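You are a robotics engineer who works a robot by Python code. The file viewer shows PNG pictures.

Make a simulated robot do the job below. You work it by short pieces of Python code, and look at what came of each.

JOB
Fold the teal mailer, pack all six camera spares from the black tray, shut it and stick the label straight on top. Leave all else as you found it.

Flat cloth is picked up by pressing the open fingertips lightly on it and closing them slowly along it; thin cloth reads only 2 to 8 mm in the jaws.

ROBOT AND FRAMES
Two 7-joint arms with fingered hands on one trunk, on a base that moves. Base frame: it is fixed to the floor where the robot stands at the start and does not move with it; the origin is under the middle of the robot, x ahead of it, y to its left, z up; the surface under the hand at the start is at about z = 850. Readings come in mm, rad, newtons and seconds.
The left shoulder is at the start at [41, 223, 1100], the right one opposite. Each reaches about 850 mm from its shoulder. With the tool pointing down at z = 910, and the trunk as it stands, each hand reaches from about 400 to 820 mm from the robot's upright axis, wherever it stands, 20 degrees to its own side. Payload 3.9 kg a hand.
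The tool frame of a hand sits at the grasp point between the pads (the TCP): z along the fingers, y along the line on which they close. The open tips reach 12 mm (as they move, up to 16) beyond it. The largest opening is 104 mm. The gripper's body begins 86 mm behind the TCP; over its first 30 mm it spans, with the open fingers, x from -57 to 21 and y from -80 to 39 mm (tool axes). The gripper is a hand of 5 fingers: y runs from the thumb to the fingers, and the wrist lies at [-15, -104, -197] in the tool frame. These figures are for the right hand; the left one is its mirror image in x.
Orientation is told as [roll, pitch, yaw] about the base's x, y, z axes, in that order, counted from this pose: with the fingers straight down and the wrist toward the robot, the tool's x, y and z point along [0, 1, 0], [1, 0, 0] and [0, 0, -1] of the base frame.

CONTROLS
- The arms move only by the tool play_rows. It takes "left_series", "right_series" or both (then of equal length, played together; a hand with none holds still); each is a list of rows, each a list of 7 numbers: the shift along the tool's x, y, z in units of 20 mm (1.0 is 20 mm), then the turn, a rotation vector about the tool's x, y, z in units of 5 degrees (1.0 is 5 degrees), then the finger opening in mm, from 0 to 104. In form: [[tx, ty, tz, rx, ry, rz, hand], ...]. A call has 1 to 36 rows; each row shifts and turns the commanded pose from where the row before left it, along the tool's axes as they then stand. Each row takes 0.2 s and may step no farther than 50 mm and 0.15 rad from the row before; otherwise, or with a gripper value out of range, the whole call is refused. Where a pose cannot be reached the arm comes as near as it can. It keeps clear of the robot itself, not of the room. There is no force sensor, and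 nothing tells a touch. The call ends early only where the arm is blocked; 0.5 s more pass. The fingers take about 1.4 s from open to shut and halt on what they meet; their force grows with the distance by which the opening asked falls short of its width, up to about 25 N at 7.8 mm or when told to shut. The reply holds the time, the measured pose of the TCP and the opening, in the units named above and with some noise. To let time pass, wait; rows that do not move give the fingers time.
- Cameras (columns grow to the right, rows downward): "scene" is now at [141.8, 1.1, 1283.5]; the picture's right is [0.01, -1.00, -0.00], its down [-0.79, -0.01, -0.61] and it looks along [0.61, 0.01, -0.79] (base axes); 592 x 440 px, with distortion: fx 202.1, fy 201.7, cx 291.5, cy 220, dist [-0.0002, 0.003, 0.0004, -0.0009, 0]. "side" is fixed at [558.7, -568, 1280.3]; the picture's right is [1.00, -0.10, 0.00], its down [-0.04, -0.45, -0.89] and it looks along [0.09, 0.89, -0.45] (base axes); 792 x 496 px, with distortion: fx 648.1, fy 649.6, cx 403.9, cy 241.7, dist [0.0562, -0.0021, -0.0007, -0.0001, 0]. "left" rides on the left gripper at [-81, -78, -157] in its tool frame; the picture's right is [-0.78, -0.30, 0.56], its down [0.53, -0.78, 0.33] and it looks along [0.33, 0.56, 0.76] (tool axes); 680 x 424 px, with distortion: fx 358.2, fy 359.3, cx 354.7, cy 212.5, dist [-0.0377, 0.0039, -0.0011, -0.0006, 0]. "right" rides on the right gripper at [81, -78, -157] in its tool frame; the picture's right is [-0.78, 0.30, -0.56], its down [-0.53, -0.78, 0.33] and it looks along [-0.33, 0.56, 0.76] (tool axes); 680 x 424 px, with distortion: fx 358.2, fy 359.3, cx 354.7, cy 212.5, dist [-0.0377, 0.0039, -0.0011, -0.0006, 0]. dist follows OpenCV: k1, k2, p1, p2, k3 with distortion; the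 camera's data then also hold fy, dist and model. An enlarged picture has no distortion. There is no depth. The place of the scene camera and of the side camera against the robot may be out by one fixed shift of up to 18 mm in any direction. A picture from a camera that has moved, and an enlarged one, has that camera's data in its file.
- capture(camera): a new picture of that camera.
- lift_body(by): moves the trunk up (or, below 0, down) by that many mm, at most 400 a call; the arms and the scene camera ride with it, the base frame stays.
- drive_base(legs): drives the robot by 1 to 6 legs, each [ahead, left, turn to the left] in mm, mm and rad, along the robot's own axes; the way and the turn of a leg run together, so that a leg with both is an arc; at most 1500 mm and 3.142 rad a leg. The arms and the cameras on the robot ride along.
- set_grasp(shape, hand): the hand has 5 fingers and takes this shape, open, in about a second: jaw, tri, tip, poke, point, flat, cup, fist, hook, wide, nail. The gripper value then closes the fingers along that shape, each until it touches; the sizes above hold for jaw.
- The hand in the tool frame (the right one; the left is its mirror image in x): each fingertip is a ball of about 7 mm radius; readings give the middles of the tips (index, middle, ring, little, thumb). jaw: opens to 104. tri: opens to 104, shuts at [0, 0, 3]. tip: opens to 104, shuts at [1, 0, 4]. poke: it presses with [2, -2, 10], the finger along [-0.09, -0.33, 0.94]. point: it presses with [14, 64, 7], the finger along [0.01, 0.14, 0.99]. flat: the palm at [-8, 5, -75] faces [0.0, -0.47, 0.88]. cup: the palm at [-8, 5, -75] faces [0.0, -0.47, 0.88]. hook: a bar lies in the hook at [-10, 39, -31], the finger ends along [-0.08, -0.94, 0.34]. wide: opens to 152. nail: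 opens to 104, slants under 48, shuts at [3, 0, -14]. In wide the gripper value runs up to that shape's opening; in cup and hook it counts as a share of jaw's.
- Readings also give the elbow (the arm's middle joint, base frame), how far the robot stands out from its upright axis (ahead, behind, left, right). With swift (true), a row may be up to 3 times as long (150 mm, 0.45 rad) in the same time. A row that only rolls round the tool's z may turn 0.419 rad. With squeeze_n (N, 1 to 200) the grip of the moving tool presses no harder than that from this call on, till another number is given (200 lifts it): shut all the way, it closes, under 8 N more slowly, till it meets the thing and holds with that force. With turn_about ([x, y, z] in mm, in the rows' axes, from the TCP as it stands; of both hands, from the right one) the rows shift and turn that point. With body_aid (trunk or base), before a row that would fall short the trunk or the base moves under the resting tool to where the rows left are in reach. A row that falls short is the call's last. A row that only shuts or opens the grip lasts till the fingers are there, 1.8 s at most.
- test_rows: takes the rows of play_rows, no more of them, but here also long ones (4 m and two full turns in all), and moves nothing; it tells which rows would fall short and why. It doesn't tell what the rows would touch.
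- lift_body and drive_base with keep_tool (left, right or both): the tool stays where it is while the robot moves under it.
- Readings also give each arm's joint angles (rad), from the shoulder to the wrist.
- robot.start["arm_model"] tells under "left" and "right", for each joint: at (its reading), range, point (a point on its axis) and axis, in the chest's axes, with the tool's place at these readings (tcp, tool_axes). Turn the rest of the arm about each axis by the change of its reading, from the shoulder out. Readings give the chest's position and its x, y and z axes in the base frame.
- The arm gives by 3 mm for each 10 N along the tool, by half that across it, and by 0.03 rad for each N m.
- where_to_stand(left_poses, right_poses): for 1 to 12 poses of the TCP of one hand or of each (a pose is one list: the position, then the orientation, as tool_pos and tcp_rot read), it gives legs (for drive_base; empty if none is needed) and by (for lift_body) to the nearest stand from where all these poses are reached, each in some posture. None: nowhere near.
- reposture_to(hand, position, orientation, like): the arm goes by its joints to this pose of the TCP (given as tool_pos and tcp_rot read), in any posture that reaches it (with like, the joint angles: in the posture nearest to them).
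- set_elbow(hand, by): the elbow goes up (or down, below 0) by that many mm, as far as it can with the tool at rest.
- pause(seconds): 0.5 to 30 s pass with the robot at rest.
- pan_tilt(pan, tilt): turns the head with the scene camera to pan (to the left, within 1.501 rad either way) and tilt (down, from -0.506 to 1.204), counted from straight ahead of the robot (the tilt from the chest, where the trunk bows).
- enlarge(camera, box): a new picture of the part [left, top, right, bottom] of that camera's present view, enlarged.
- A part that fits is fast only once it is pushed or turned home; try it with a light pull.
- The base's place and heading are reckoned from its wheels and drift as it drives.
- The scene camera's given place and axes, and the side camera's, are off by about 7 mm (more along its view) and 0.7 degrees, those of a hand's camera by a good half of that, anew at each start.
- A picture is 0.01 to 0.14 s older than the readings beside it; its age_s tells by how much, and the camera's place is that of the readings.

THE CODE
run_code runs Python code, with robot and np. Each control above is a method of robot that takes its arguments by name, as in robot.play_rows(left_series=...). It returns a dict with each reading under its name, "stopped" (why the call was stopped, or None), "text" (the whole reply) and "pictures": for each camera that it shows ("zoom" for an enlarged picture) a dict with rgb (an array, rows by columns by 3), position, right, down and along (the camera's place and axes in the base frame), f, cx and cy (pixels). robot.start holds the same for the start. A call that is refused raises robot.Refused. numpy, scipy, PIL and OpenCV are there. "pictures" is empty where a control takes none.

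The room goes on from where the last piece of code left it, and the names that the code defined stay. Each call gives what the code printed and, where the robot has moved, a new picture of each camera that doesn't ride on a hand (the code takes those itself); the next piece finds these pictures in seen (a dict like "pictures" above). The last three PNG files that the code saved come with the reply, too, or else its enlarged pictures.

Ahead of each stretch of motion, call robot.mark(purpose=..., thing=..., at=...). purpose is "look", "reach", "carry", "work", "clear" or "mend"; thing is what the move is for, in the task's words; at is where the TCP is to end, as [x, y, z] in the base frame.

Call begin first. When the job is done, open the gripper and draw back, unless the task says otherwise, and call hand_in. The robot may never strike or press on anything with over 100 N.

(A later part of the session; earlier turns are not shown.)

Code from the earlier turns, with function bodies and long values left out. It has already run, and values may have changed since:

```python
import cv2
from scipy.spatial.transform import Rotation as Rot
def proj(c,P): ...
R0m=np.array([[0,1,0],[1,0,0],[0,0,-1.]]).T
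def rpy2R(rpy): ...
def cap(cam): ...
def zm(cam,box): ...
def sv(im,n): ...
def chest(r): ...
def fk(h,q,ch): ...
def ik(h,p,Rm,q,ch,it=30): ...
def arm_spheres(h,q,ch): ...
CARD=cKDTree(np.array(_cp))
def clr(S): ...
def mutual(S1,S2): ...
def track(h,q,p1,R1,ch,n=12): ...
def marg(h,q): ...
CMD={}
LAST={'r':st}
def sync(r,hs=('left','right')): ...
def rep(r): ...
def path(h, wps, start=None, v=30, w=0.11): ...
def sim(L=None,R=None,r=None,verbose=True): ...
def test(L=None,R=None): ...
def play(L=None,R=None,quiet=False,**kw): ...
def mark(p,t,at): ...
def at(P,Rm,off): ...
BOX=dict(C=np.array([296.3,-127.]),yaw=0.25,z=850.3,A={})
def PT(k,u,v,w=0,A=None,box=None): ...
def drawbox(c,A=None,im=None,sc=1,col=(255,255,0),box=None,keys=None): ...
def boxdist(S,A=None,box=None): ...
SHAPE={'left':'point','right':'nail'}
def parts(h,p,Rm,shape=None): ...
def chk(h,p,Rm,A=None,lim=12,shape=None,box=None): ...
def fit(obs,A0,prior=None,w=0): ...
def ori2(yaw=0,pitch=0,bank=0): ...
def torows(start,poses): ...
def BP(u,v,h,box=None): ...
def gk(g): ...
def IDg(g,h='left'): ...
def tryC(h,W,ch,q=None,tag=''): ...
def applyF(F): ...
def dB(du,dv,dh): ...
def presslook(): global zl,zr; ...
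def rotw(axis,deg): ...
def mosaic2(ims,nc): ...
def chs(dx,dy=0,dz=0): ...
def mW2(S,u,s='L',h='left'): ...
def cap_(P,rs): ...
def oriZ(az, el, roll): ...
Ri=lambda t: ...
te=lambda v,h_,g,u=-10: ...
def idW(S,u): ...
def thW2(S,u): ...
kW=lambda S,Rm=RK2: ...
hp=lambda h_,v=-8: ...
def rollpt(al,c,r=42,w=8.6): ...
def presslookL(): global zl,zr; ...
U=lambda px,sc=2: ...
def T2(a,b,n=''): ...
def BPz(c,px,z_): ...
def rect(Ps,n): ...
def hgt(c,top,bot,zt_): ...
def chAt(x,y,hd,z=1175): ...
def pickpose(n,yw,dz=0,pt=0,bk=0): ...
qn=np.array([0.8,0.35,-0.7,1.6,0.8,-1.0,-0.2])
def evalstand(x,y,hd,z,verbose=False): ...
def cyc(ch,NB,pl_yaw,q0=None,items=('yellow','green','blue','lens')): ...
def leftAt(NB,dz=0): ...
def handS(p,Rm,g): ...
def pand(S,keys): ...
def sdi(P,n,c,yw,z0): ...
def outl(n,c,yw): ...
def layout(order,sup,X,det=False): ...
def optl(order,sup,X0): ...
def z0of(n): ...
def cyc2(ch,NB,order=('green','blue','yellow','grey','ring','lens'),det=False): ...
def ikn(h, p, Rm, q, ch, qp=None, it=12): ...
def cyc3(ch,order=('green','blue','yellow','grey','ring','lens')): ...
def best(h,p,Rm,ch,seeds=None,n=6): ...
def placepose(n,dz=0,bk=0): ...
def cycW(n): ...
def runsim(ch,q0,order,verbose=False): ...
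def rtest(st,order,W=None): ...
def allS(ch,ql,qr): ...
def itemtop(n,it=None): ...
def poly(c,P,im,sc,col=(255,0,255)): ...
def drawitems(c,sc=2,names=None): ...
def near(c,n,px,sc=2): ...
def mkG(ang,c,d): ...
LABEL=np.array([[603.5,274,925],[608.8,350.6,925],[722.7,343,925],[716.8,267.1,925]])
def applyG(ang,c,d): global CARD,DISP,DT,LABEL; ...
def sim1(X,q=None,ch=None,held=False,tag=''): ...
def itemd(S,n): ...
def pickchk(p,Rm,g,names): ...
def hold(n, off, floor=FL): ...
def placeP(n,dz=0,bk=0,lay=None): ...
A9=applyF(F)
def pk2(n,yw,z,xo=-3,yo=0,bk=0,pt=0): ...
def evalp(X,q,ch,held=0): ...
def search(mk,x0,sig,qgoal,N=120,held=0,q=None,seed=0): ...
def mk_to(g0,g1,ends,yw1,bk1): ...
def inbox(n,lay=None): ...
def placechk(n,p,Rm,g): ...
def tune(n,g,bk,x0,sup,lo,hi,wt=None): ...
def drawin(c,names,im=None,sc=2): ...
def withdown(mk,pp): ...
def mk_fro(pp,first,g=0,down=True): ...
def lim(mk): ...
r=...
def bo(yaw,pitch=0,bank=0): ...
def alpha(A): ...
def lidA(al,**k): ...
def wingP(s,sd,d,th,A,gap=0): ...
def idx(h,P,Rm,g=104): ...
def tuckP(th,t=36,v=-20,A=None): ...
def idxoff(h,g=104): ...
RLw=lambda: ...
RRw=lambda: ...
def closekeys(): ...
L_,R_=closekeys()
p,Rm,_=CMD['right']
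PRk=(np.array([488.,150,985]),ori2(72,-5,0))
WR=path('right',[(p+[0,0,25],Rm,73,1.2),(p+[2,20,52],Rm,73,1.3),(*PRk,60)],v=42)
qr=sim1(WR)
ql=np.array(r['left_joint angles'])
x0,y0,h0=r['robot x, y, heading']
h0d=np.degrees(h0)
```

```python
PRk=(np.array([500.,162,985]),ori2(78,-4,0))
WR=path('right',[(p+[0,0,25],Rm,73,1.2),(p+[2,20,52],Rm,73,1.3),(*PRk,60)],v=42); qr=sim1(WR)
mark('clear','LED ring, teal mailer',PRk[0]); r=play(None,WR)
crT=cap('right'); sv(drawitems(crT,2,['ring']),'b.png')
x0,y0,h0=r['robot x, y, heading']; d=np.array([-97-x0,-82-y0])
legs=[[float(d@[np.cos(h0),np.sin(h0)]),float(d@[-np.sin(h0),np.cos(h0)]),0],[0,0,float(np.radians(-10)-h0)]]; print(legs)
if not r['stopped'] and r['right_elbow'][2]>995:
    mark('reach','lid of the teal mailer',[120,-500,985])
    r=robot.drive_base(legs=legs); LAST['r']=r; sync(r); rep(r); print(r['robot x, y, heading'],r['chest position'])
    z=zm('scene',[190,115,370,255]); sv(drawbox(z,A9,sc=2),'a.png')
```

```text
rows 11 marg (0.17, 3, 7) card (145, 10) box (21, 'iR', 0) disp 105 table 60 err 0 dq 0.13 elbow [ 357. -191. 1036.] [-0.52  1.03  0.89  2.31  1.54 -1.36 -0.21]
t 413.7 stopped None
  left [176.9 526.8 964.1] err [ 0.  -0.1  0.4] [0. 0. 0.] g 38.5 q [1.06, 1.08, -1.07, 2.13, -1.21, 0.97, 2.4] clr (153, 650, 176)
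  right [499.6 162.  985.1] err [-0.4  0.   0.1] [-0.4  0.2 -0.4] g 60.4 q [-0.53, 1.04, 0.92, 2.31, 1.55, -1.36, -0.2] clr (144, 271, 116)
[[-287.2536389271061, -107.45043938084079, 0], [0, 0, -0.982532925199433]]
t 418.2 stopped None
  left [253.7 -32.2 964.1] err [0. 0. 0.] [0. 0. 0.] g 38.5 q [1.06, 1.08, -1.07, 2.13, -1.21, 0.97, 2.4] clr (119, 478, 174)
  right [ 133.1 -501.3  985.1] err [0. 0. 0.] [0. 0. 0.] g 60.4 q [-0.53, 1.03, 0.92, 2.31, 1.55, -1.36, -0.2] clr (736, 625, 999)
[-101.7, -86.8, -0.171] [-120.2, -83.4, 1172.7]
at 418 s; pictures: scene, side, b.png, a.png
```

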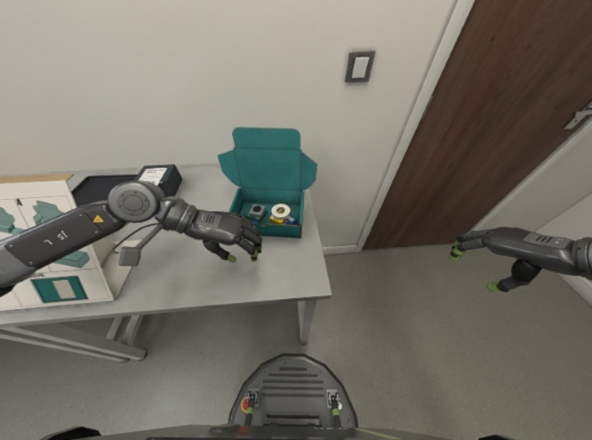

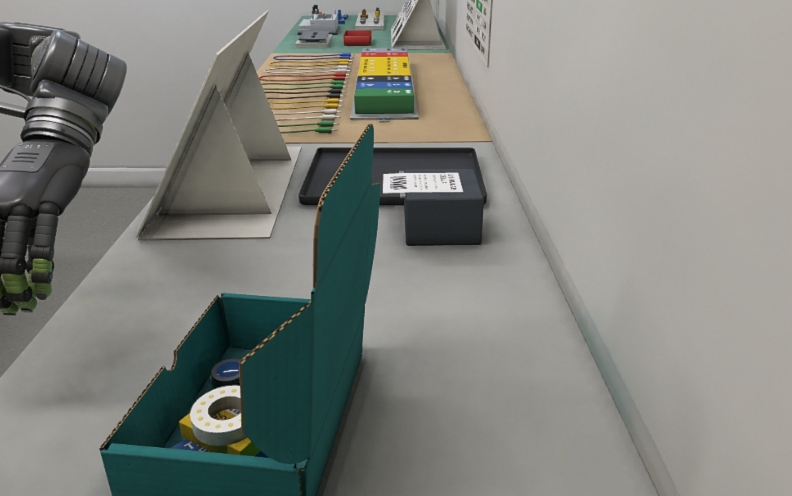

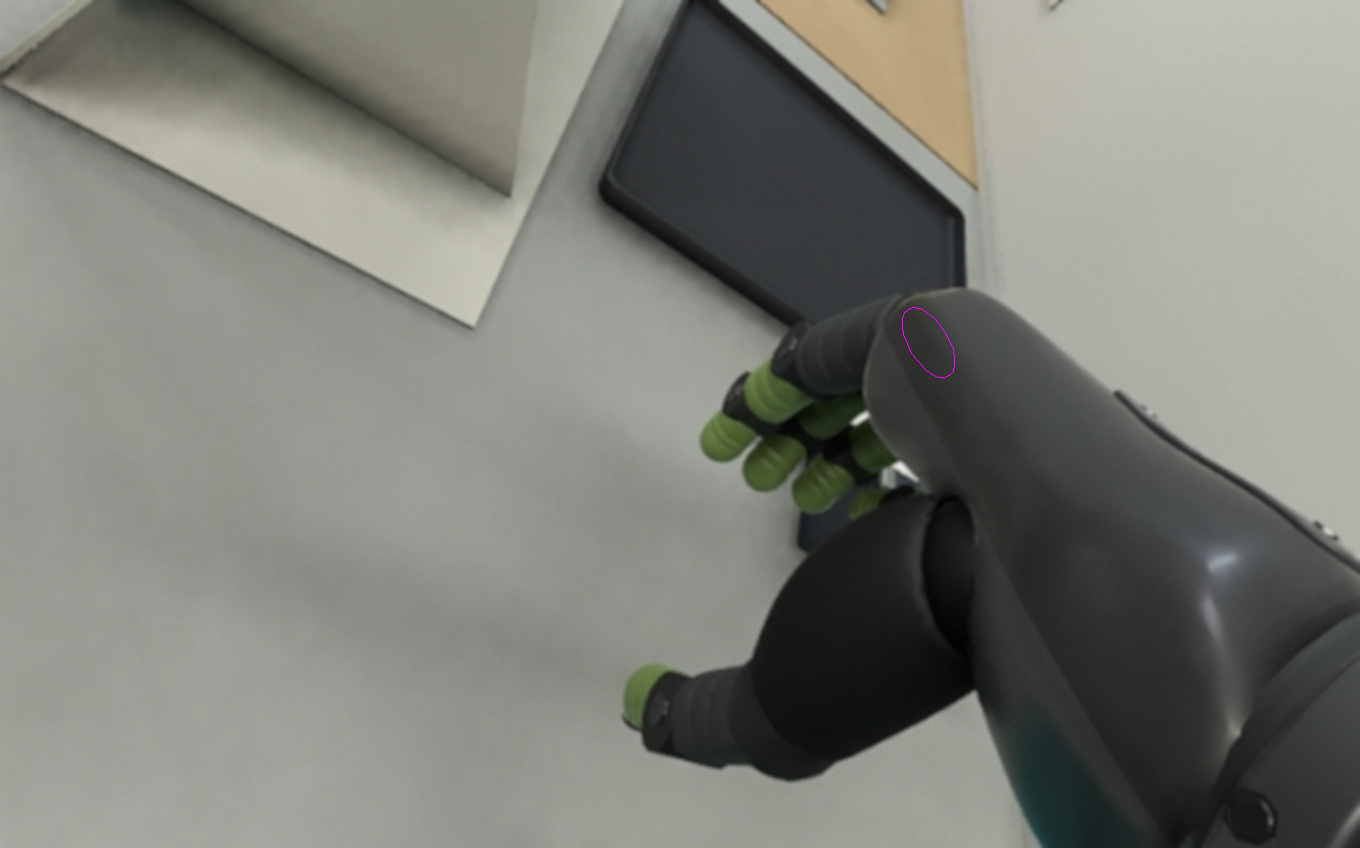

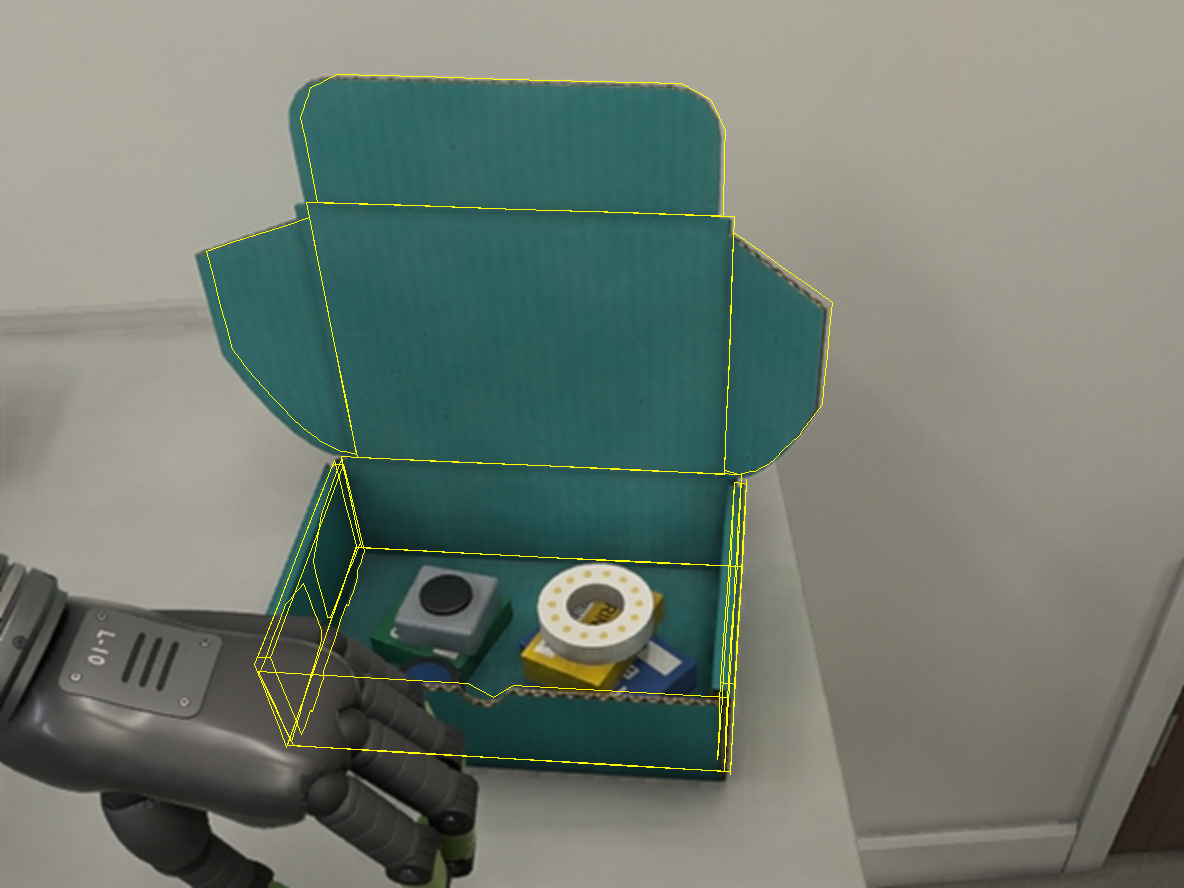

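```python
PR0={**{k:0.5 for k in A9},'lid':5,'wR':5,'wL':3,'front':2,'dx':100,'dy':100,'dyaw':100}
obsS=(z,2,[('lid',282.5,101.3,297,204),('lid',282.5,-101.3,733,218),('wL',256,156.5,196,256),('wL',202,156.5,223,355),('wR',256,-156.5,827,309),('wR',202,-156.5,818,408),('base',-73.5,-113.3,725,779),('front',-128,0,487,705),('base',73.5,-105,716,572)])
F=fit([obsS],{**A9,'dx':-3,'dy':3,'dyaw':0},prior=PR0)
cl=cap('left'); sv(drawbox(cl,F,sc=2),'b.png'); sv(drawbox(z,F,sc=2),'a.png')
zd2=zm('scene',[60,140,200,245]); im=drawitems(zd2,2,['ring']); poly(zd2,LABEL,im,2); dots_=proj(zd2,CARD.data[::6])*2
for u in dots_: 
    if 0<u[0]<1184 and 0<u[1]<888: cv2.circle(im,(int(u[0]),int(u[1])),2,(255,0,0),-1)
sv(im,'c.png')
```

```text
{'back': 86.1, 'lid': -1.8, 'front': 84.7, 'oR': 90.0, 'sR': 84.0, 'iR': 96.0, 'eBR': 90.0, 'eFR': 90.0, 'eFL': 90.0, 'eBL': 90.0, 'oL': 89.8, 'sL': 84.0, 'iL': 96.0, 'wR': 30.8, 'wL': 0.5, 'tuck': -0.0, 'dx': -4.6, 'dy': 3.7, 'dyaw': 0.2} rms 1.17 max 3.6
at 418 s; pictures: b.png, a.png, c.png
```

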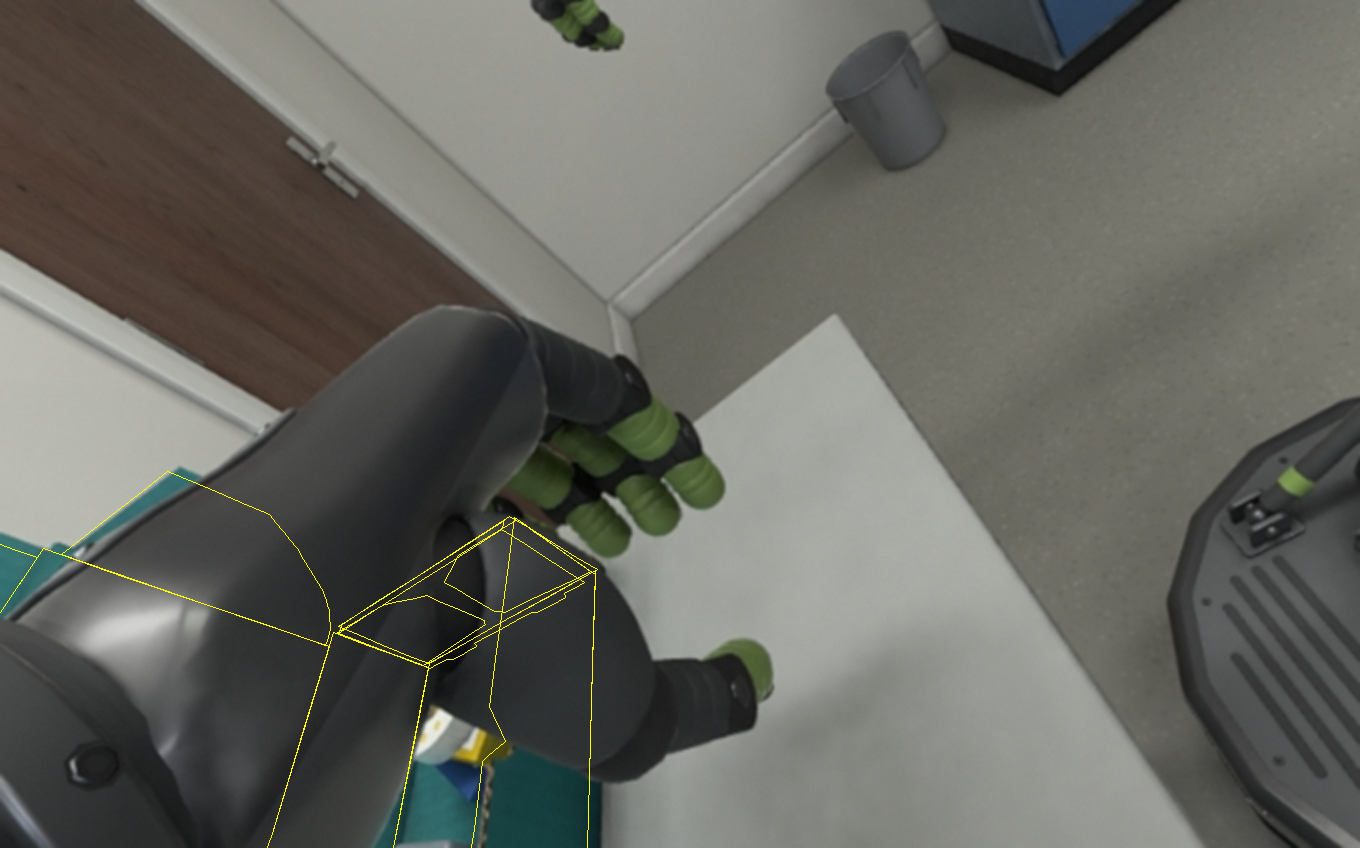

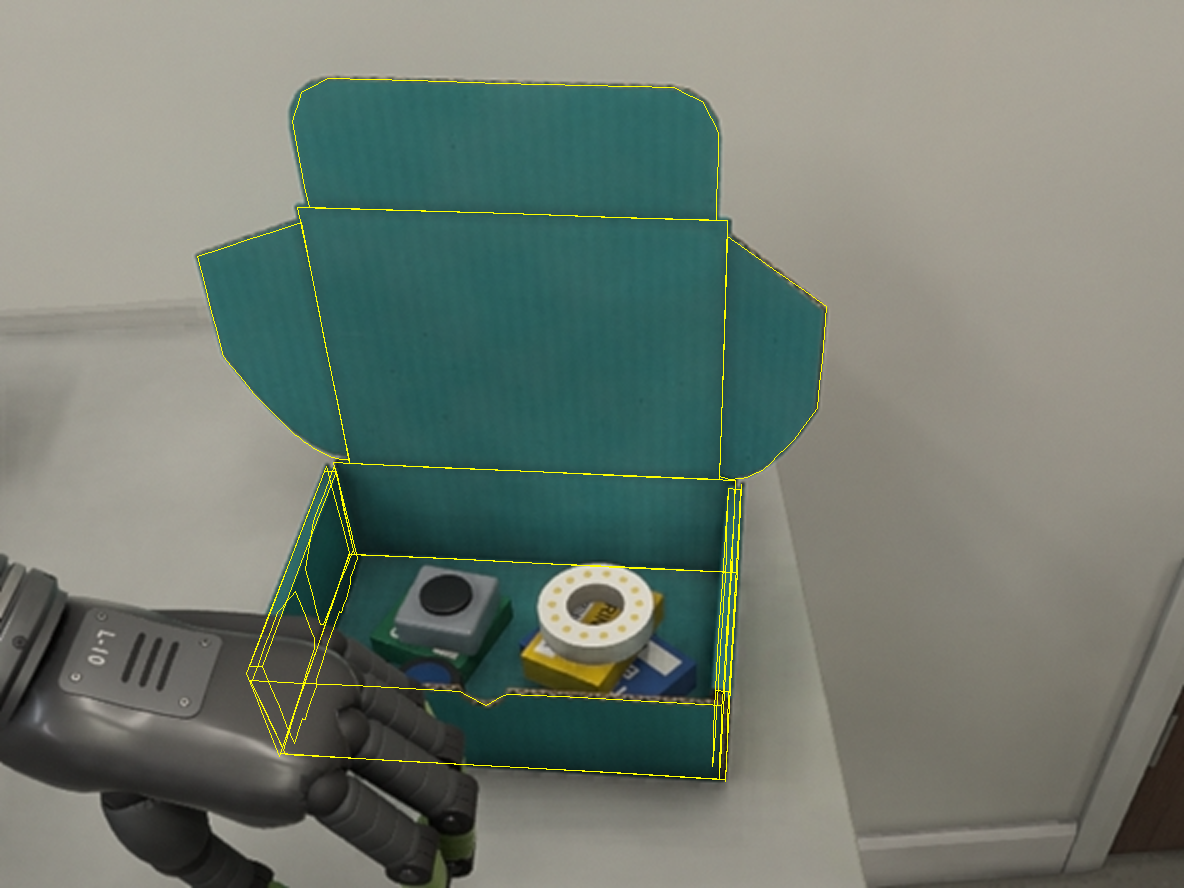

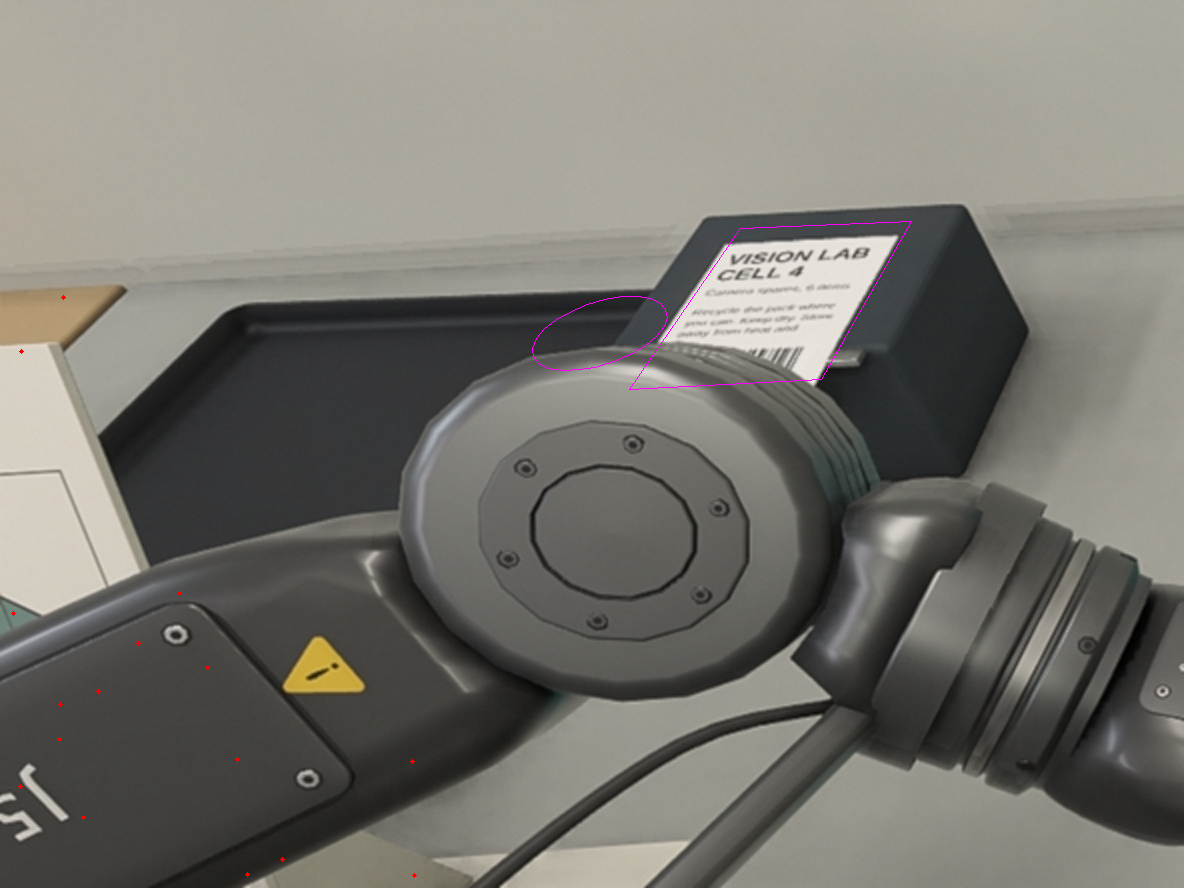

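```python
A9=applyF(F); bsave=(BOX['C'].copy(),BOX['yaw']); applyG(0.9,(474,-100),(-7,4)); BOX['C'],BOX['yaw']=bsave; BOX['C']=BOX['C']+dB(-2,0,0)[:2]
A9.update(wL=0,tuck=0); print(BOX,LABEL.round(0))
L_,R_=closekeys(); ch=chest(r); ql=np.array(r['left_joint angles']); qr=np.array(r['right_joint angles'])
PLh=(L_[0][0]+dB(-15,25,15),L_[0][1])
Q=best('left',*PLh,ch,[qn,[1.4,0.3,-0.5,1.2,0.5,-1.5,0.]])
for qt in Q[::3]:
    Ps=np.array([fk('left',ql+(qt-ql)*t,ch)[0] for t in np.linspace(0,1,21)]); d=Ps[-1]-Ps[0]; t=np.clip((Ps-Ps[0])@d/(d@d),0,1); dev=np.linalg.norm(Ps-Ps[0]-t[:,None]*d,axis=1).max()
    cs_=[arm_spheres('left',ql+(qt-ql)*t,ch) for t in np.linspace(0,1,11)]
    print(qt.round(2),'m',marg('left',qt).min().round(2),'dev',round(dev),'zmin',Ps[:,2].min().round(),'card',min(clr(S)[0] for S in cs_),'box',round(min(min(v[0] for v in boxdist(S,A9).values()) for S in cs_)),'elb',fk('left',qt,ch)[2][3].round(0))
print(ql,PLh[0])
```

```text
{'C': array([462.467, -98.13 ]), 'yaw': -13.200000000000001, 'z': 850.8, 'A': {'wR': 30.7, 'back': 64, 'lid': 0.1, 'front': 74, 'eBR': 67, 'eFR': 67}} [[604. 274. 925.]
 [609. 351. 925.]
 [723. 343. 925.]
 [717. 267. 925.]]
[ 2.23  0.65 -2.5   1.09  2.76 -0.85 -0.58] m 0.06 dev 159 zmin 965.0 card 70 box 16 elb [ 211.  278. 1314.]
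[ 2.14  0.72 -2.29  1.09  2.53 -0.9  -0.46] m 0.28 dev 157 zmin 965.0 card 65 box 26 elb [ 213.  293. 1292.]
[ 2.04  0.77 -2.05  1.09  2.31 -0.97 -0.37] m 0.51 dev 156 zmin 965.0 card 61 box 48 elb [ 216.  304. 1266.]
[ 1.91  0.8  -1.8   1.09  2.12 -1.05 -0.29] m 0.75 dev 157 zmin 965.0 card 57 box 73 elb [ 220.  310. 1240.]
[ 1.78  0.81 -1.54  1.09  1.94 -1.14 -0.24] m 0.87 dev 161 zmin 965.0 card 55 box 97 elb [ 225.  311. 1213.]
[ 1.64  0.8  -1.28  1.09  1.76 -1.24 -0.21] m 0.77 dev 167 zmin 965.0 card 53 box 114 elb [ 231.  307. 1186.]
[ 1.51  0.76 -1.01  1.09  1.59 -1.35 -0.2 ] m 0.66 dev 176 zmin 965.0 card 50 box 114 elb [ 237.  298. 1159.]
[ 1.4   0.69 -0.75  1.09  1.41 -1.46 -0.21] m 0.54 dev 189 zmin 965.0 card 47 box 114 elb [ 243.  281. 1133.]
[ 1.32  0.6  -0.5   1.09  1.22 -1.58 -0.24] m 0.42 dev 206 zmin 965.0 card 43 box 114 elb [ 251.  258. 1110.]
[ 1.27  0.48 -0.27  1.09  1.01 -1.7  -0.3 ] m 0.31 dev 228 zmin 965.0 card 49 box 114 elb [ 257.  229. 1092.]
[ 1.25  0.36 -0.05  1.09  0.79 -1.8  -0.38] m 0.21 dev 261 zmin 965.0 card 57 box 114 elb [ 264.  195. 1082.]
[ 1.25  0.24  0.16  1.09  0.56 -1.88 -0.49] m 0.12 dev 300 zmin 965.0 card 65 box 114 elb [ 268.  160. 1080.]
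[ 1.28  0.13  0.36  1.09  0.32 -1.94 -0.61] m 0.07 dev 344 zmin 965.0 card 73 box 114 elb [ 272.  126. 1086.]
[ 1.33  0.03  0.55  1.09  0.08 -1.96 -0.74] m 0.04 dev 390 zmin 965.0 card 74 box 114 elb [ 273.   95. 1100.]
[ 1.4  -0.06  0.75  1.09 -0.16 -1.96 -0.87] m 0.05 dev 439 zmin 965.0 card 75 box 114 elb [ 273.   68. 1119.]
[ 1.49 -0.14  0.96  1.09 -0.4  -1.92 -1.  ] m 0.08 dev 491 zmin 965.0 card 76 box 114 elb [ 271.   47. 1145.]
[ 1.59 -0.19  1.18  1.09 -0.63 -1.86 -1.11] m 0.15 dev 544 zmin 965.0 card 78 box 114 elb [ 268.   31. 1174.]
[ 1.71 -0.23  1.4   1.09 -0.85 -1.78 -1.21] m 0.17 dev 598 zmin 965.0 card 80 box 114 elb [ 263.   22. 1207.]
[ 1.83 -0.23  1.63  1.09 -1.06 -1.67 -1.28] m 0.17 dev 651 zmin 965.0 card 83 box 114 elb [ 257.   22. 1241.]
[ 1.059  1.079 -1.073  2.131 -1.211  0.969  2.398] [ 552.414   89.447 1083.009]
at 418 s; pictures: none, as the robot has not moved
```

```python
def R2rpy(Rm):
    e=Rot.from_matrix(Rm@R0m.T).as_euler('xyz'); assert np.allclose(rpy2R(e),Rm,atol=1e-6); return e.tolist()
qt=min(Q,key=lambda q:abs(q[2]+1.54))
mark('reach','left wing of the lid',PLh[0])
r=robot.reposture_to(hand='left',position=PLh[0].tolist(),orientation=R2rpy(PLh[1]),like=qt.tolist()); LAST['r']=r; CMD['left']=[PLh[0],PLh[1],38]; rep(r)
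cl=cap('left'); sv(drawbox(cl,A9,sc=2),'b.png'); z=zm('scene',[170,100,370,255]); sv(drawbox(z,A9,sc=2),'a.png')
ch=chest(r); qr=np.array(r['right_joint angles'])
PRh=(R_[0][0]+dB(-6,0,0),R_[0][1])
for via,yw,pt in [((330,-330,1040),10,-20),((330,-330,1000),10,-30),((300,-380,1000),15,-20),((380,-300,1080),0,-20)]:
    WR=path('right',[(np.array(via,float),ori2(yw,pt,0),50),(PRh[0]+dB(-70,-15,22),PRh[1],40),(*PRh,40)],v=42); q=sim1(WR,tag=str(via))
```

```text
t 423.4 stopped None
  left [ 553.    89.5 1084. ] err [0.6 0.1 1. ] [ 0.2 -0.1  0.1] g 38.7 q [1.72, 0.82, -1.44, 1.12, 1.86, -1.17, -0.21] clr (86, 228, 280)
  right [ 133.6 -501.3  985. ] err [ 0.5  0.  -0.1] [ 0.   0.1 -0.1] g 60.4 q [-0.54, 1.03, 0.91, 2.31, 1.54, -1.36, -0.2] clr (730, 624, 999)
(330, -330, 1040) rows 16 marg (0.01, 1, 9) card (458, 9) box (24, 'tuck', 15) disp 429 table 287 err 250 dq 0.53 elbow [ 112. -516. 1280.] [-1.14  2.56  1.45  1.46  1.02 -1.33  1.45]
(330, -330, 1000) rows 17 marg (0.07, 5, 12) card (348, 16) box (24, 'tuck', 16) disp 429 table 189 err 0 dq 0.43 elbow [ 206. -290. 1139.] [ 1.45 -0.19 -0.75  1.07  0.18 -1.6   0.78]
(300, -380, 1000) rows 17 marg (0.01, 1, 10) card (459, 10) box (24, 'tuck', 16) disp 429 table 289 err 250 dq 0.57 elbow [ 112. -516. 1280.] [-1.14  2.56  1.45  1.46  1.02 -1.33  1.45]
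(380, -300, 1080) rows 16 marg (0.01, 1, 10) card (472, 10) box (24, 'tuck', 15) disp 429 table 314 err 250 dq 0.47 elbow [ 112. -516. 1280.] [-1.14  2.56  1.45  1.46  1.02 -1.33  1.45]
at 423 s; pictures: scene, side, b.png, a.png
```

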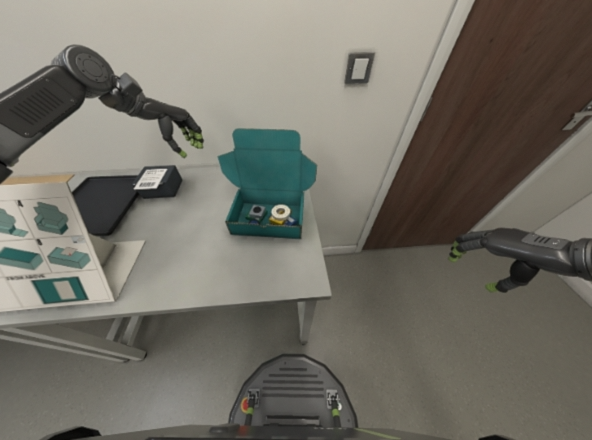

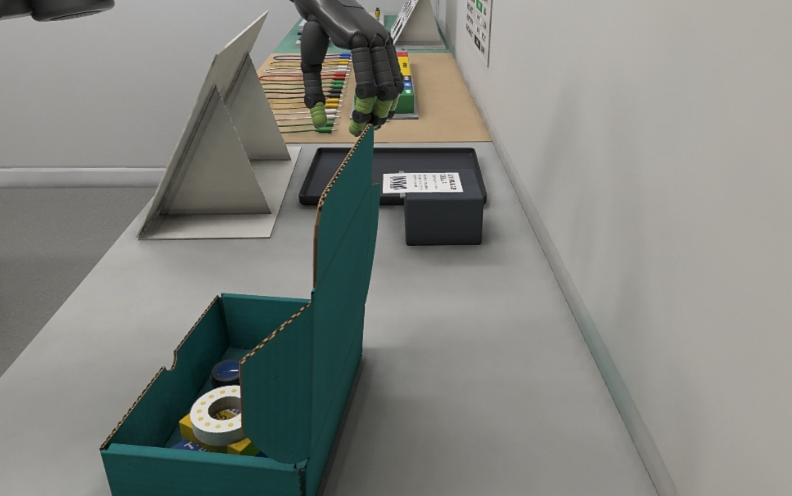

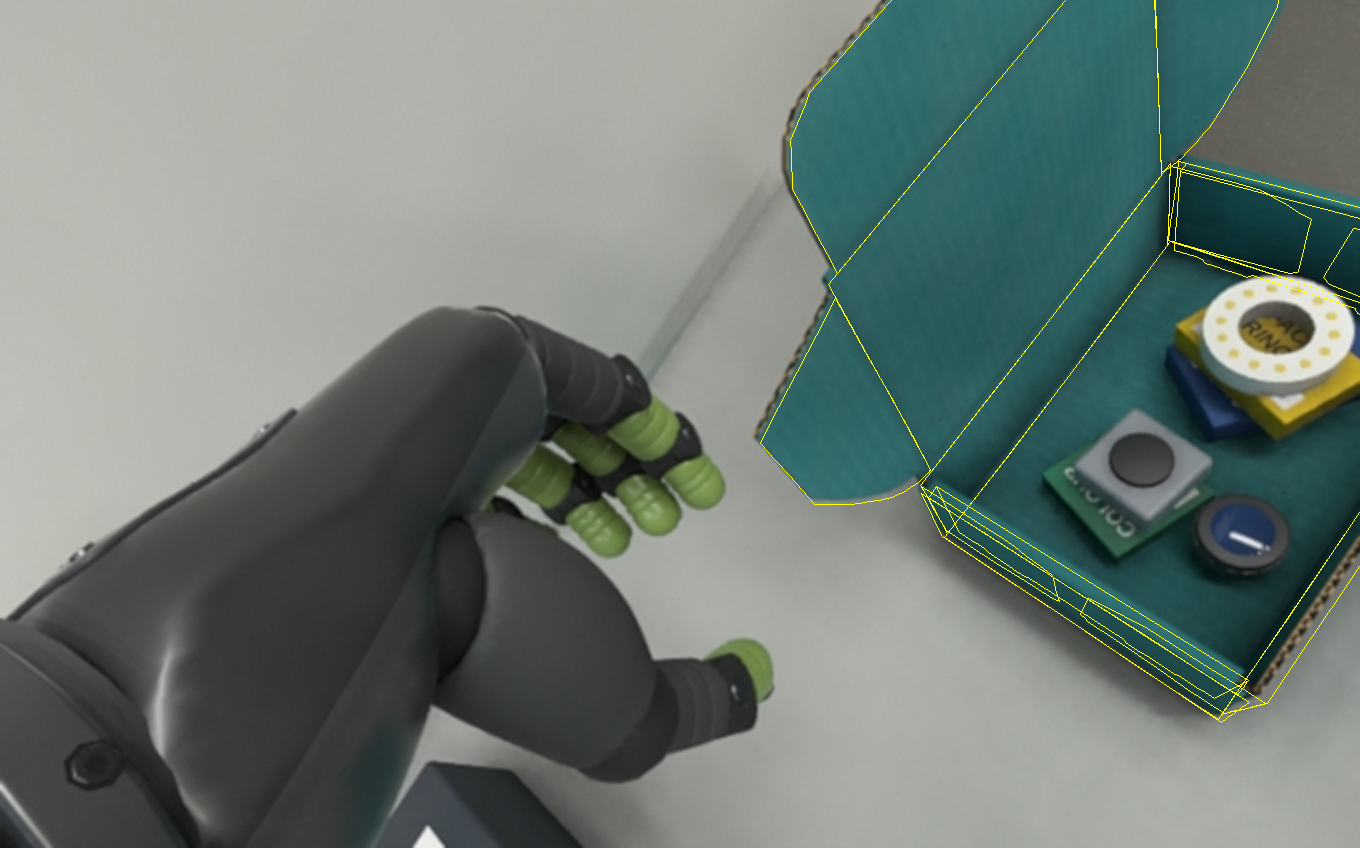

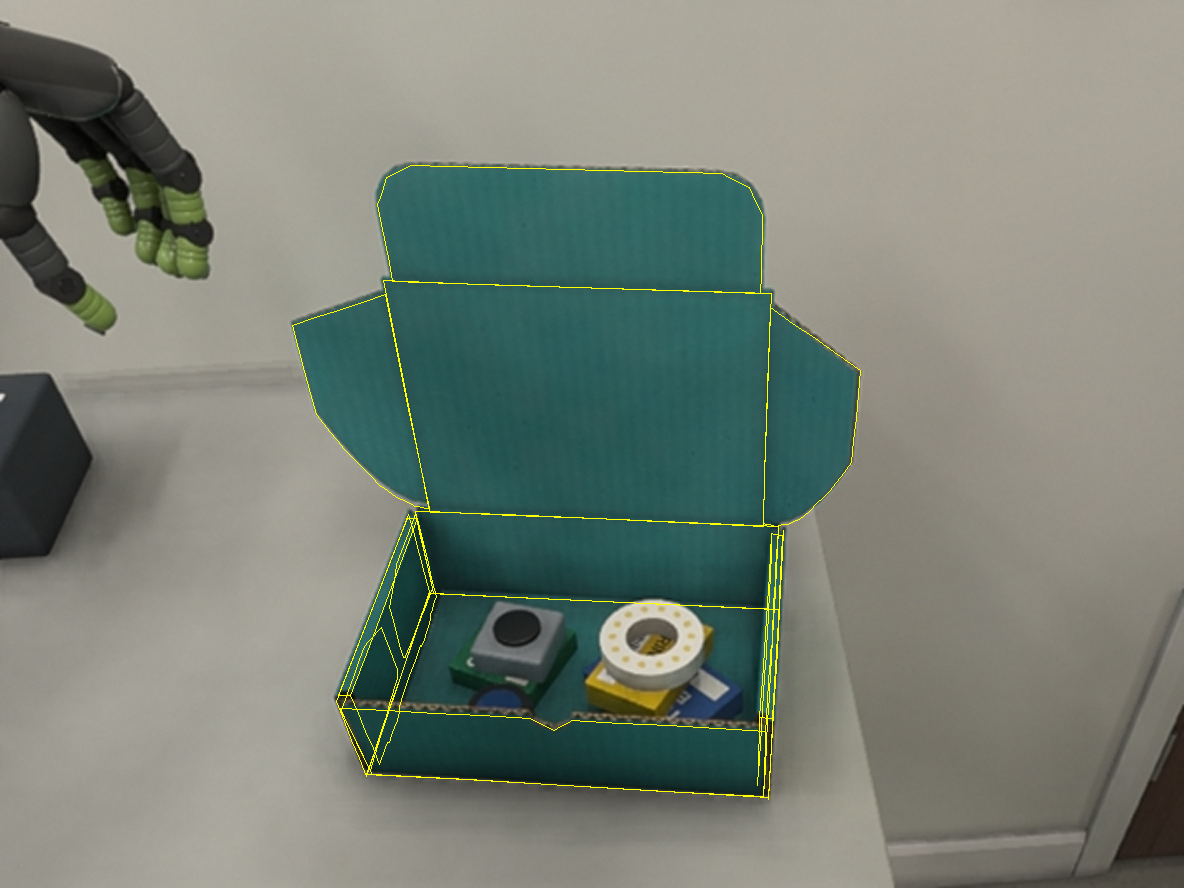

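```python
F=fit([(cl,2,[('lid',282.5,101.3,825,281),('wL',256,156.5,756,438),('wL',202,156.5,813,502),('oL',-75,177.7,1245,690),('front',-138.5,110.3,1256,693),('base',73.5,-105,1168,248),('back',138.5,-105,1172,166)]),
       (z,2,[('lid',282.5,101.3,383,279),('lid',282.5,-101.3,772,292),('wL',256,156.5,292,323),('wR',256,-156.5,861,369),('base',-73.5,-113.3,769,797),('base',-73.5,113.3,367,774),('front',-128,0,552,726)])],{**A9,'dx':1,'dy':0,'dyaw':0},prior=PR0)
A9=applyF(F); A9.update(wL=0,tuck=0); L_,R_=closekeys(); print(BOX)
PRh=(R_[0][0]+dB(-2,0,8),R_[0][1])
Q=best('right',*PRh,ch,[[1.85,0.1,-1.55,1.1,0.95,-1.3,1.2]])
for qt in Q[::3]:
    Ps=np.array([fk('right',qr+(qt-qr)*t,ch)[0] for t in np.linspace(0,1,21)]); d=Ps[-1]-Ps[0]; t=np.clip((Ps-Ps[0])@d/(d@d),0,1); dev=np.linalg.norm(Ps-Ps[0]-t[:,None]*d,axis=1).max()
    bb=[]
    for t in np.linspace(0.5,1,21):
        qq=qr+(qt-qr)*t; p,Rm,_,_=fk('right',qq,ch); bb.append(min(v[0] for v in boxdist(np.vstack(list(parts('right',p,Rm,'j60').values())),A9).values()))
    print(qt.round(2),'m',marg('right',qt).min().round(2),'dev',round(dev),'box',np.round(bb[::3]),round(min(bb)),'elb',fk('right',qt,ch)[2][3].round(0))
```

```text
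{'back': 86.3, 'lid': -2.7, 'front': 87.4, 'oR': 90.0, 'sR': 84.0, 'iR': 96.0, 'eBR': 90.0, 'eFR': 90.0, 'eFL': 90.0, 'eBL': 90.0, 'oL': 89.9, 'sL': 84.0, 'iL': 96.0, 'wR': 30.8, 'wL': 0.1, 'tuck': -0.0, 'dx': -0.0, 'dy': -0.4, 'dyaw': -0.3} rms 1.18 max 3.7
{'C': array([462.467, -98.53 ]), 'yaw': -13.500000000000002, 'z': 850.8, 'A': {'wR': 30.7, 'back': 64, 'lid': 0.1, 'front': 74, 'eBR': 67, 'eFR': 67}}
[ 2.33 -0.24 -2.5   1.02  1.92 -0.78  1.24] m 0.06 dev 308 box [71. 75. 66. 41. 20. 55. -9.] -9 elb [ 139. -263. 1370.]
[ 2.25 -0.16 -2.3   1.02  1.68 -0.9   1.28] m 0.25 dev 255 box [57. 59. 54. 44. 58. 40. -9.] -9 elb [ 153. -290. 1356.]
[ 2.15 -0.09 -2.08  1.02  1.46 -1.04  1.28] m 0.32 dev 205 box [43. 61. 64. 71. 61. 24. -8.] -8 elb [ 167. -313. 1333.]
[ 2.04 -0.04 -1.85  1.02  1.25 -1.17  1.25] m 0.36 dev 162 box [41. 37. 51. 50. 34.  8. -5.] -10 elb [ 181. -329. 1305.]
[ 1.91 -0.02 -1.63  1.02  1.04 -1.29  1.19] m 0.38 dev 132 box [53. 11. 10. 22.  9. -8.  1.] -10 elb [ 193. -337. 1272.]
[ 1.79 -0.02 -1.4   1.02  0.83 -1.39  1.11] m 0.38 dev 130 box [ 81.  19.  -9.  -8. -10. -10.   8.] -11 elb [ 201. -336. 1237.]
[ 1.67 -0.06 -1.17  1.02  0.62 -1.48  1.01] m 0.34 dev 147 box [121.  57.  -4.  -9. -10.  -6.  14.] -11 elb [ 207. -327. 1204.]
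[ 1.57 -0.12 -0.95  1.02  0.4  -1.54  0.89] m 0.28 dev 168 box [162. 100.  41.  15.   3.   3.  20.] -9 elb [ 209. -310. 1173.]
[ 1.48 -0.2  -0.73  1.02  0.17 -1.58  0.76] m 0.2 dev 189 box [203. 143.  83.  28.  11.   0.  25.] -3 elb [ 207. -286. 1147.]
[ 1.4  -0.3  -0.52  1.02 -0.05 -1.59  0.63] m 0.1 dev 211 box [244. 184. 123.  51.  -8.   4.  23.] -8 elb [ 201. -257. 1128.]
at 423 s; pictures: none, as the robot has not moved
```

```python
def mkR(x):
    return path('right',[(np.array(x[:3]),ori2(*x[3:6]),50),(PRh[0]+dB(-75,x[6],12),bo(x[7],x[8],x[9]),40),(*PRh,40)],v=44,w=0.13)
def fR(x):
    X=mkR(x); q=qr.copy(); mm=9; dq=0; q2=0
    for w in X:
        q1,e=ik('right',w[0],w[1],q,ch); dq=max(dq,np.abs(q1-q).max()); q=q1; mm=min(mm,marg('right',q).min()); q2=max(q2,q[1])
        if e>3: return -99,None
    qe=q.copy()
    for p_,R2 in R_[1:4]:
        q,e,_=track('right',q,p_,R2,ch,3); mm=min(mm,marg('right',q).min()+0.05)
    return min(mm,0.3)*100-12*dq-40*max(0,q2-1.3)-0.8*len(X)-8*abs(qe[2]+1.4)-0.05*np.abs(x[[4,5,7,9]]-[-20,0,0,0]).sum(),(round(mm,2),round(dq,2),round(q2,2),len(X),qe.round(2))
rng=np.random.default_rng(0); bx=np.array([330,-330,1000,10,-30,0,-15,0,-15,0.]); bs,bi=fR(bx); sg_=np.array([30,30,25,15,10,10,15,8,6,6.])
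for i in range(260):
    x=bx+sg_*rng.normal(size=10)*0.6*(rng.random(10)<0.5); x[2]=max(x[2],985); s,inf=fR(x)
    if s>bs: bx,bs,bi=x,s,inf
print(bx.round(0),bs,bi); WR=mkR(bx); q=sim1(WR); test(None,WR); tryC('right',R_,ch,q,'later')
```

```text
[ 326. -433. 1058.   39.  -35.   30.  -28.    6.  -10.    9.] 6.654586796311808 (np.float64(0.29), np.float64(0.37), np.float64(1.3), 18, array([ 1.74, -0.04, -1.29,  1.02,  0.73, -1.44,  1.06]))
 rows 18 marg (0.29, 3, 0) card (354, 17) box (28, 'tuck', 17) disp 434 table 345 err 0 dq 0.37 elbow [ 204. -333. 1222.] [ 1.74 -0.04 -1.29  1.02  0.73 -1.44  1.06]
every row is in reach
right fingertips at the last pose, as now bent (base frame): [[588.0, -144.0, 1153.0], [584.0, -161.0, 1153.0], [580.0, -177.0, 1157.0], [572.0, -190.0, 1167.0], [516.0, -133.0, 1134.0]]
later 0/0.37(1)/c351/t200 0/0.39(1)/c334/t200 0/0.51(1)/c291/t200 0/0.31(5)/c289/t49 0/0.48(5)/c289/t185 0/0.54(5)/c293/t200 0/1.02(3)/c355/t200 0/0.88(3)/c498/t200 0/0.57(3)/c487/t149 0/0.53(5)/c356/t200 0/0.41(1)/c253/t196 0/0.40(1)/c255/t164 0/0.36(1)/c252/t100
at 423 s; pictures: scene, side
```

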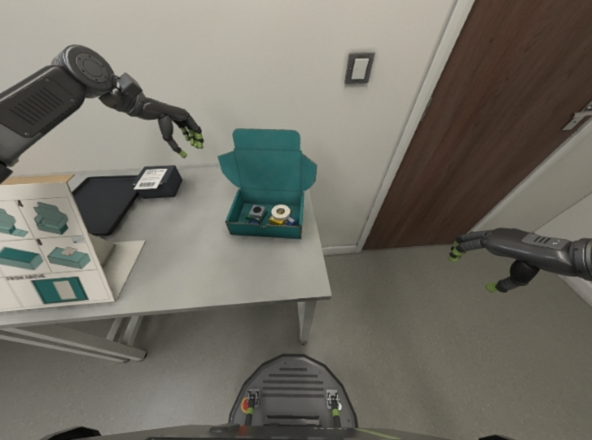

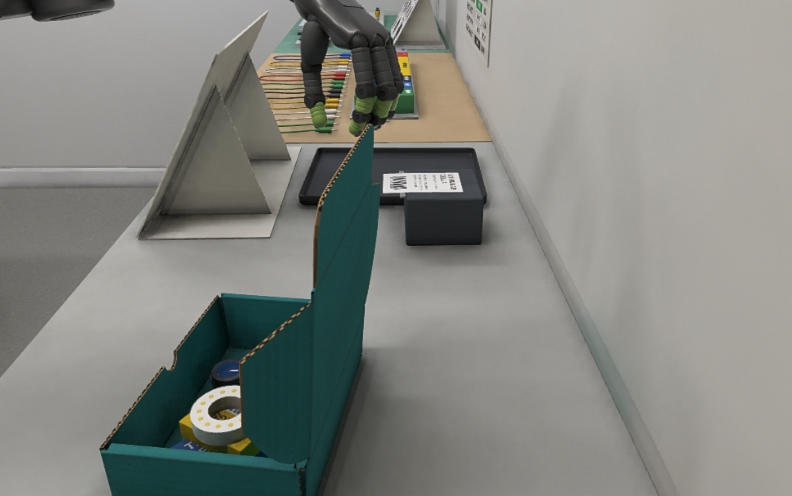

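```python
V0=-5
PT0=(tuckP(0,36,V0),bo(0,-14)); PRh=(PT0[0]+dB(2,0,50),PT0[1])
WR=path('right',[(np.array(bx[:3]),ori2(*bx[3:6]),50),(PRh[0]+dB(-75,-28,14),bo(6,-10,9),42),(*PRh,40),(*PT0,36,2.5)],v=44,w=0.13)
RLw=lambda pt=2:bo(-28,pt,-10)
PL0=idx('left',wingP(108,'L',44,0,A9,7),RLw())
WL=path('left',[(PL0[0]+dB(8,4,42),PL0[1],104),(*PL0,104,3)],v=14)
n=len(WR); WL=[[*CMD['left'][:2],38+ (104-38)*min(1,(i+1)/6)] for i in range(n-len(WL))]+WL
for w in WL: w[2]=max(w[2],104) if WL.index(w)>=n-8 else w[2] if False else w[2]
```

```text
Traceback (most recent call last):
  File "code265", line 9, in <module>
    for w in WL: w[2]=max(w[2],104) if WL.index(w)>=n-8 else w[2] if False else w[2]
                                       ~~~~~~~~^^^
ValueError: The truth value of an array with more than one element is ambiguous. Use a.any() or a.all()
at 423 s; pictures: none, as the robot has not moved
```

```python
WL=path('left',[(PL0[0]+dB(6,6,45),PL0[1],104,4),(*PL0,104,3)])
WL=[list(CMD['left'])]*(len(WR)-len(WL))+WL
q=sim(WL,WR); print(chk('left',*PL0,A9,14,'j104'),chk('right',*PT0,A9,14,'j36'))
print('L path',[chk('left',w[0],w[1],A9,4,gk(w[2])) for w in WL[-8:]]); print('R path',[chk('right',w[0],w[1],A9,5,gk(w[2])) for w in WR[-8:]])
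t=robot.test_rows(left_series=torows(CMD['left'],WL),right_series=torows(CMD['right'],WR))['text']; print(t[:40])
```

```text
sim rows 22 card,wall,table,jointmargin,err {'left': [62.0, 206.0, 226.0, 0.78, 0.1], 'right': [322.0, 252.0, 304.0, 0.29, 0.1]} mutual 47
['index[18/20]-wL 6'] ['little[13/14]-tuck 10', 'thumb[20/20]-tuck 14']
L path [[], [], [], [], [], [], [], []]
R path [[], [], [], [], [], [], [], []]
every row is in reach
left fingertips at
at 423 s; pictures: scene, side
```

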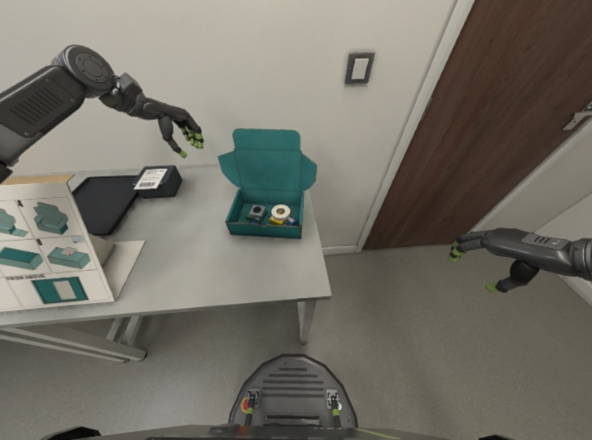

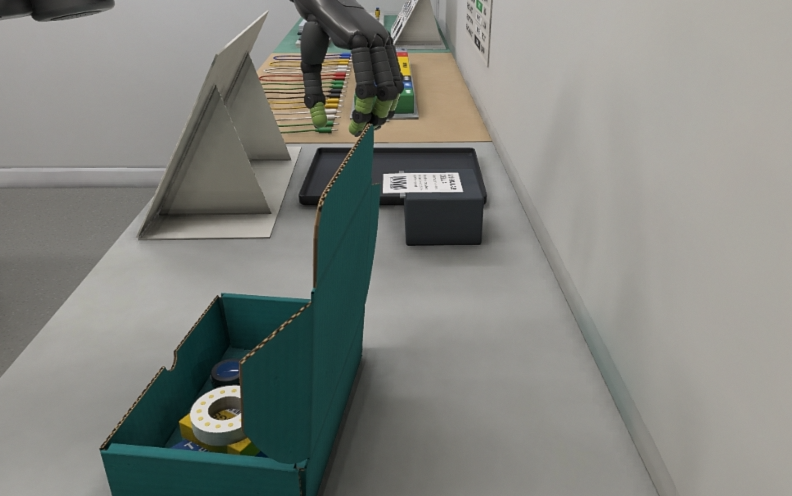

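```python
def sweepL(ths,A=None): return [[*idx('left',wingP(np.interp(th,[0,100],[108,98]),'L',np.interp(th,[0,100],[44,36]),th,A or A9),RLw(np.interp(th,[0,60],[2,-2]))),104] for th in ths]
def mut(pl,Rl,pr,Rr,ql_,qr_):
    a,_=ik('left',pl,Rl,ql_,ch); b,_=ik('right',pr,Rr,qr_,ch)
    return mutual(np.vstack([arm_spheres('left',a,ch)]+list(parts('left',pl,Rl,'j104').values())),np.vstack([arm_spheres('right',b,ch)]+list(parts('right',pr,Rr,'j5').values())))
for v0 in (-5,-25,-40):
    print(v0,[mut(w[0],w[1],tuckP(0,36,v0),bo(0,-14),q['left'],q['right']) for w in sweepL([0,30,60,80,100])],
      [mut(*sweepL([48])[0][:2],tuckP(th,36,v0),bo(0,-14-th*0.68),q['left'],q['right']) for th in (0,25,50,75,105)])
```

```text
-5 [48, 57, 63, 59, 54] [61, 35, 60, 114, 113]
-25 [67, 74, 77, 72, 65] [77, 54, 75, 125, 129]
-40 [81, 88, 89, 83, 75] [89, 69, 88, 134, 142]
at 423 s; pictures: none, as the robot has not moved
```

```python
V0=-15
PT0=(tuckP(0,36,V0),bo(0,-14)); PRh=(PT0[0]+dB(2,0,50),PT0[1])
WR=path('right',[(np.array(bx[:3]),ori2(*bx[3:6]),50),(PRh[0]+dB(-75,-28,14),bo(6,-10,9),42),(*PRh,40),(*PT0,36,2.5)],v=44,w=0.13)
WL=path('left',[(PL0[0]+dB(6,6,45),PL0[1],104,4),(*PL0,104,3)]); WL=[list(CMD['left'])]*(len(WR)-len(WL))+WL
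q=sim(WL,WR); t=robot.test_rows(left_series=torows(CMD['left'],WL),right_series=torows(CMD['right'],WR))['text']; print(t[:22],q['right'].round(2))
if t.startswith('every row') and q['right'][0]>1:
    mark('reach','tuck flap and left wing of the lid',PT0[0]); r=play(WL,WR); SHAPE.update(left='j104',right='j36')
    cl=cap('left'); cr=cap('right'); z=zm('scene',[170,70,370,255]); sv(drawbox(z,A9,sc=2),'a.png'); sv(drawbox(cl,A9,sc=2),'b.png'); sv(drawbox(cr,A9,sc=2),'c.png')
```

```text
sim rows 22 card,wall,table,jointmargin,err {'left': [62.0, 206.0, 226.0, 0.78, 0.1], 'right': [331.0, 254.0, 304.0, 0.29, 0.1]} mutual 56
every row is in reach
 [ 1.66 -0.03 -1.34  1.04  0.7  -1.39  1.12]
t 428.9 stopped None
  left [ 558.4   62.  1024.9] err [-0.9  0.  -0.3] [-0.1 -0.   0.1] g 103.5 q [1.64, 0.74, -1.46, 1.08, 1.82, -1.13, -0.21] clr (60, 215, 226)
  right [ 554.9 -136.9 1094.8] err [ 0.9 -1.   0.3] [ 0.1  0.2 -0.4] g 37.2 q [1.7, -0.0, -1.42, 1.07, 0.77, -1.38, 1.17] clr (333, 256, 305)
at 429 s; pictures: scene, side, a.png, b.png, c.png
```

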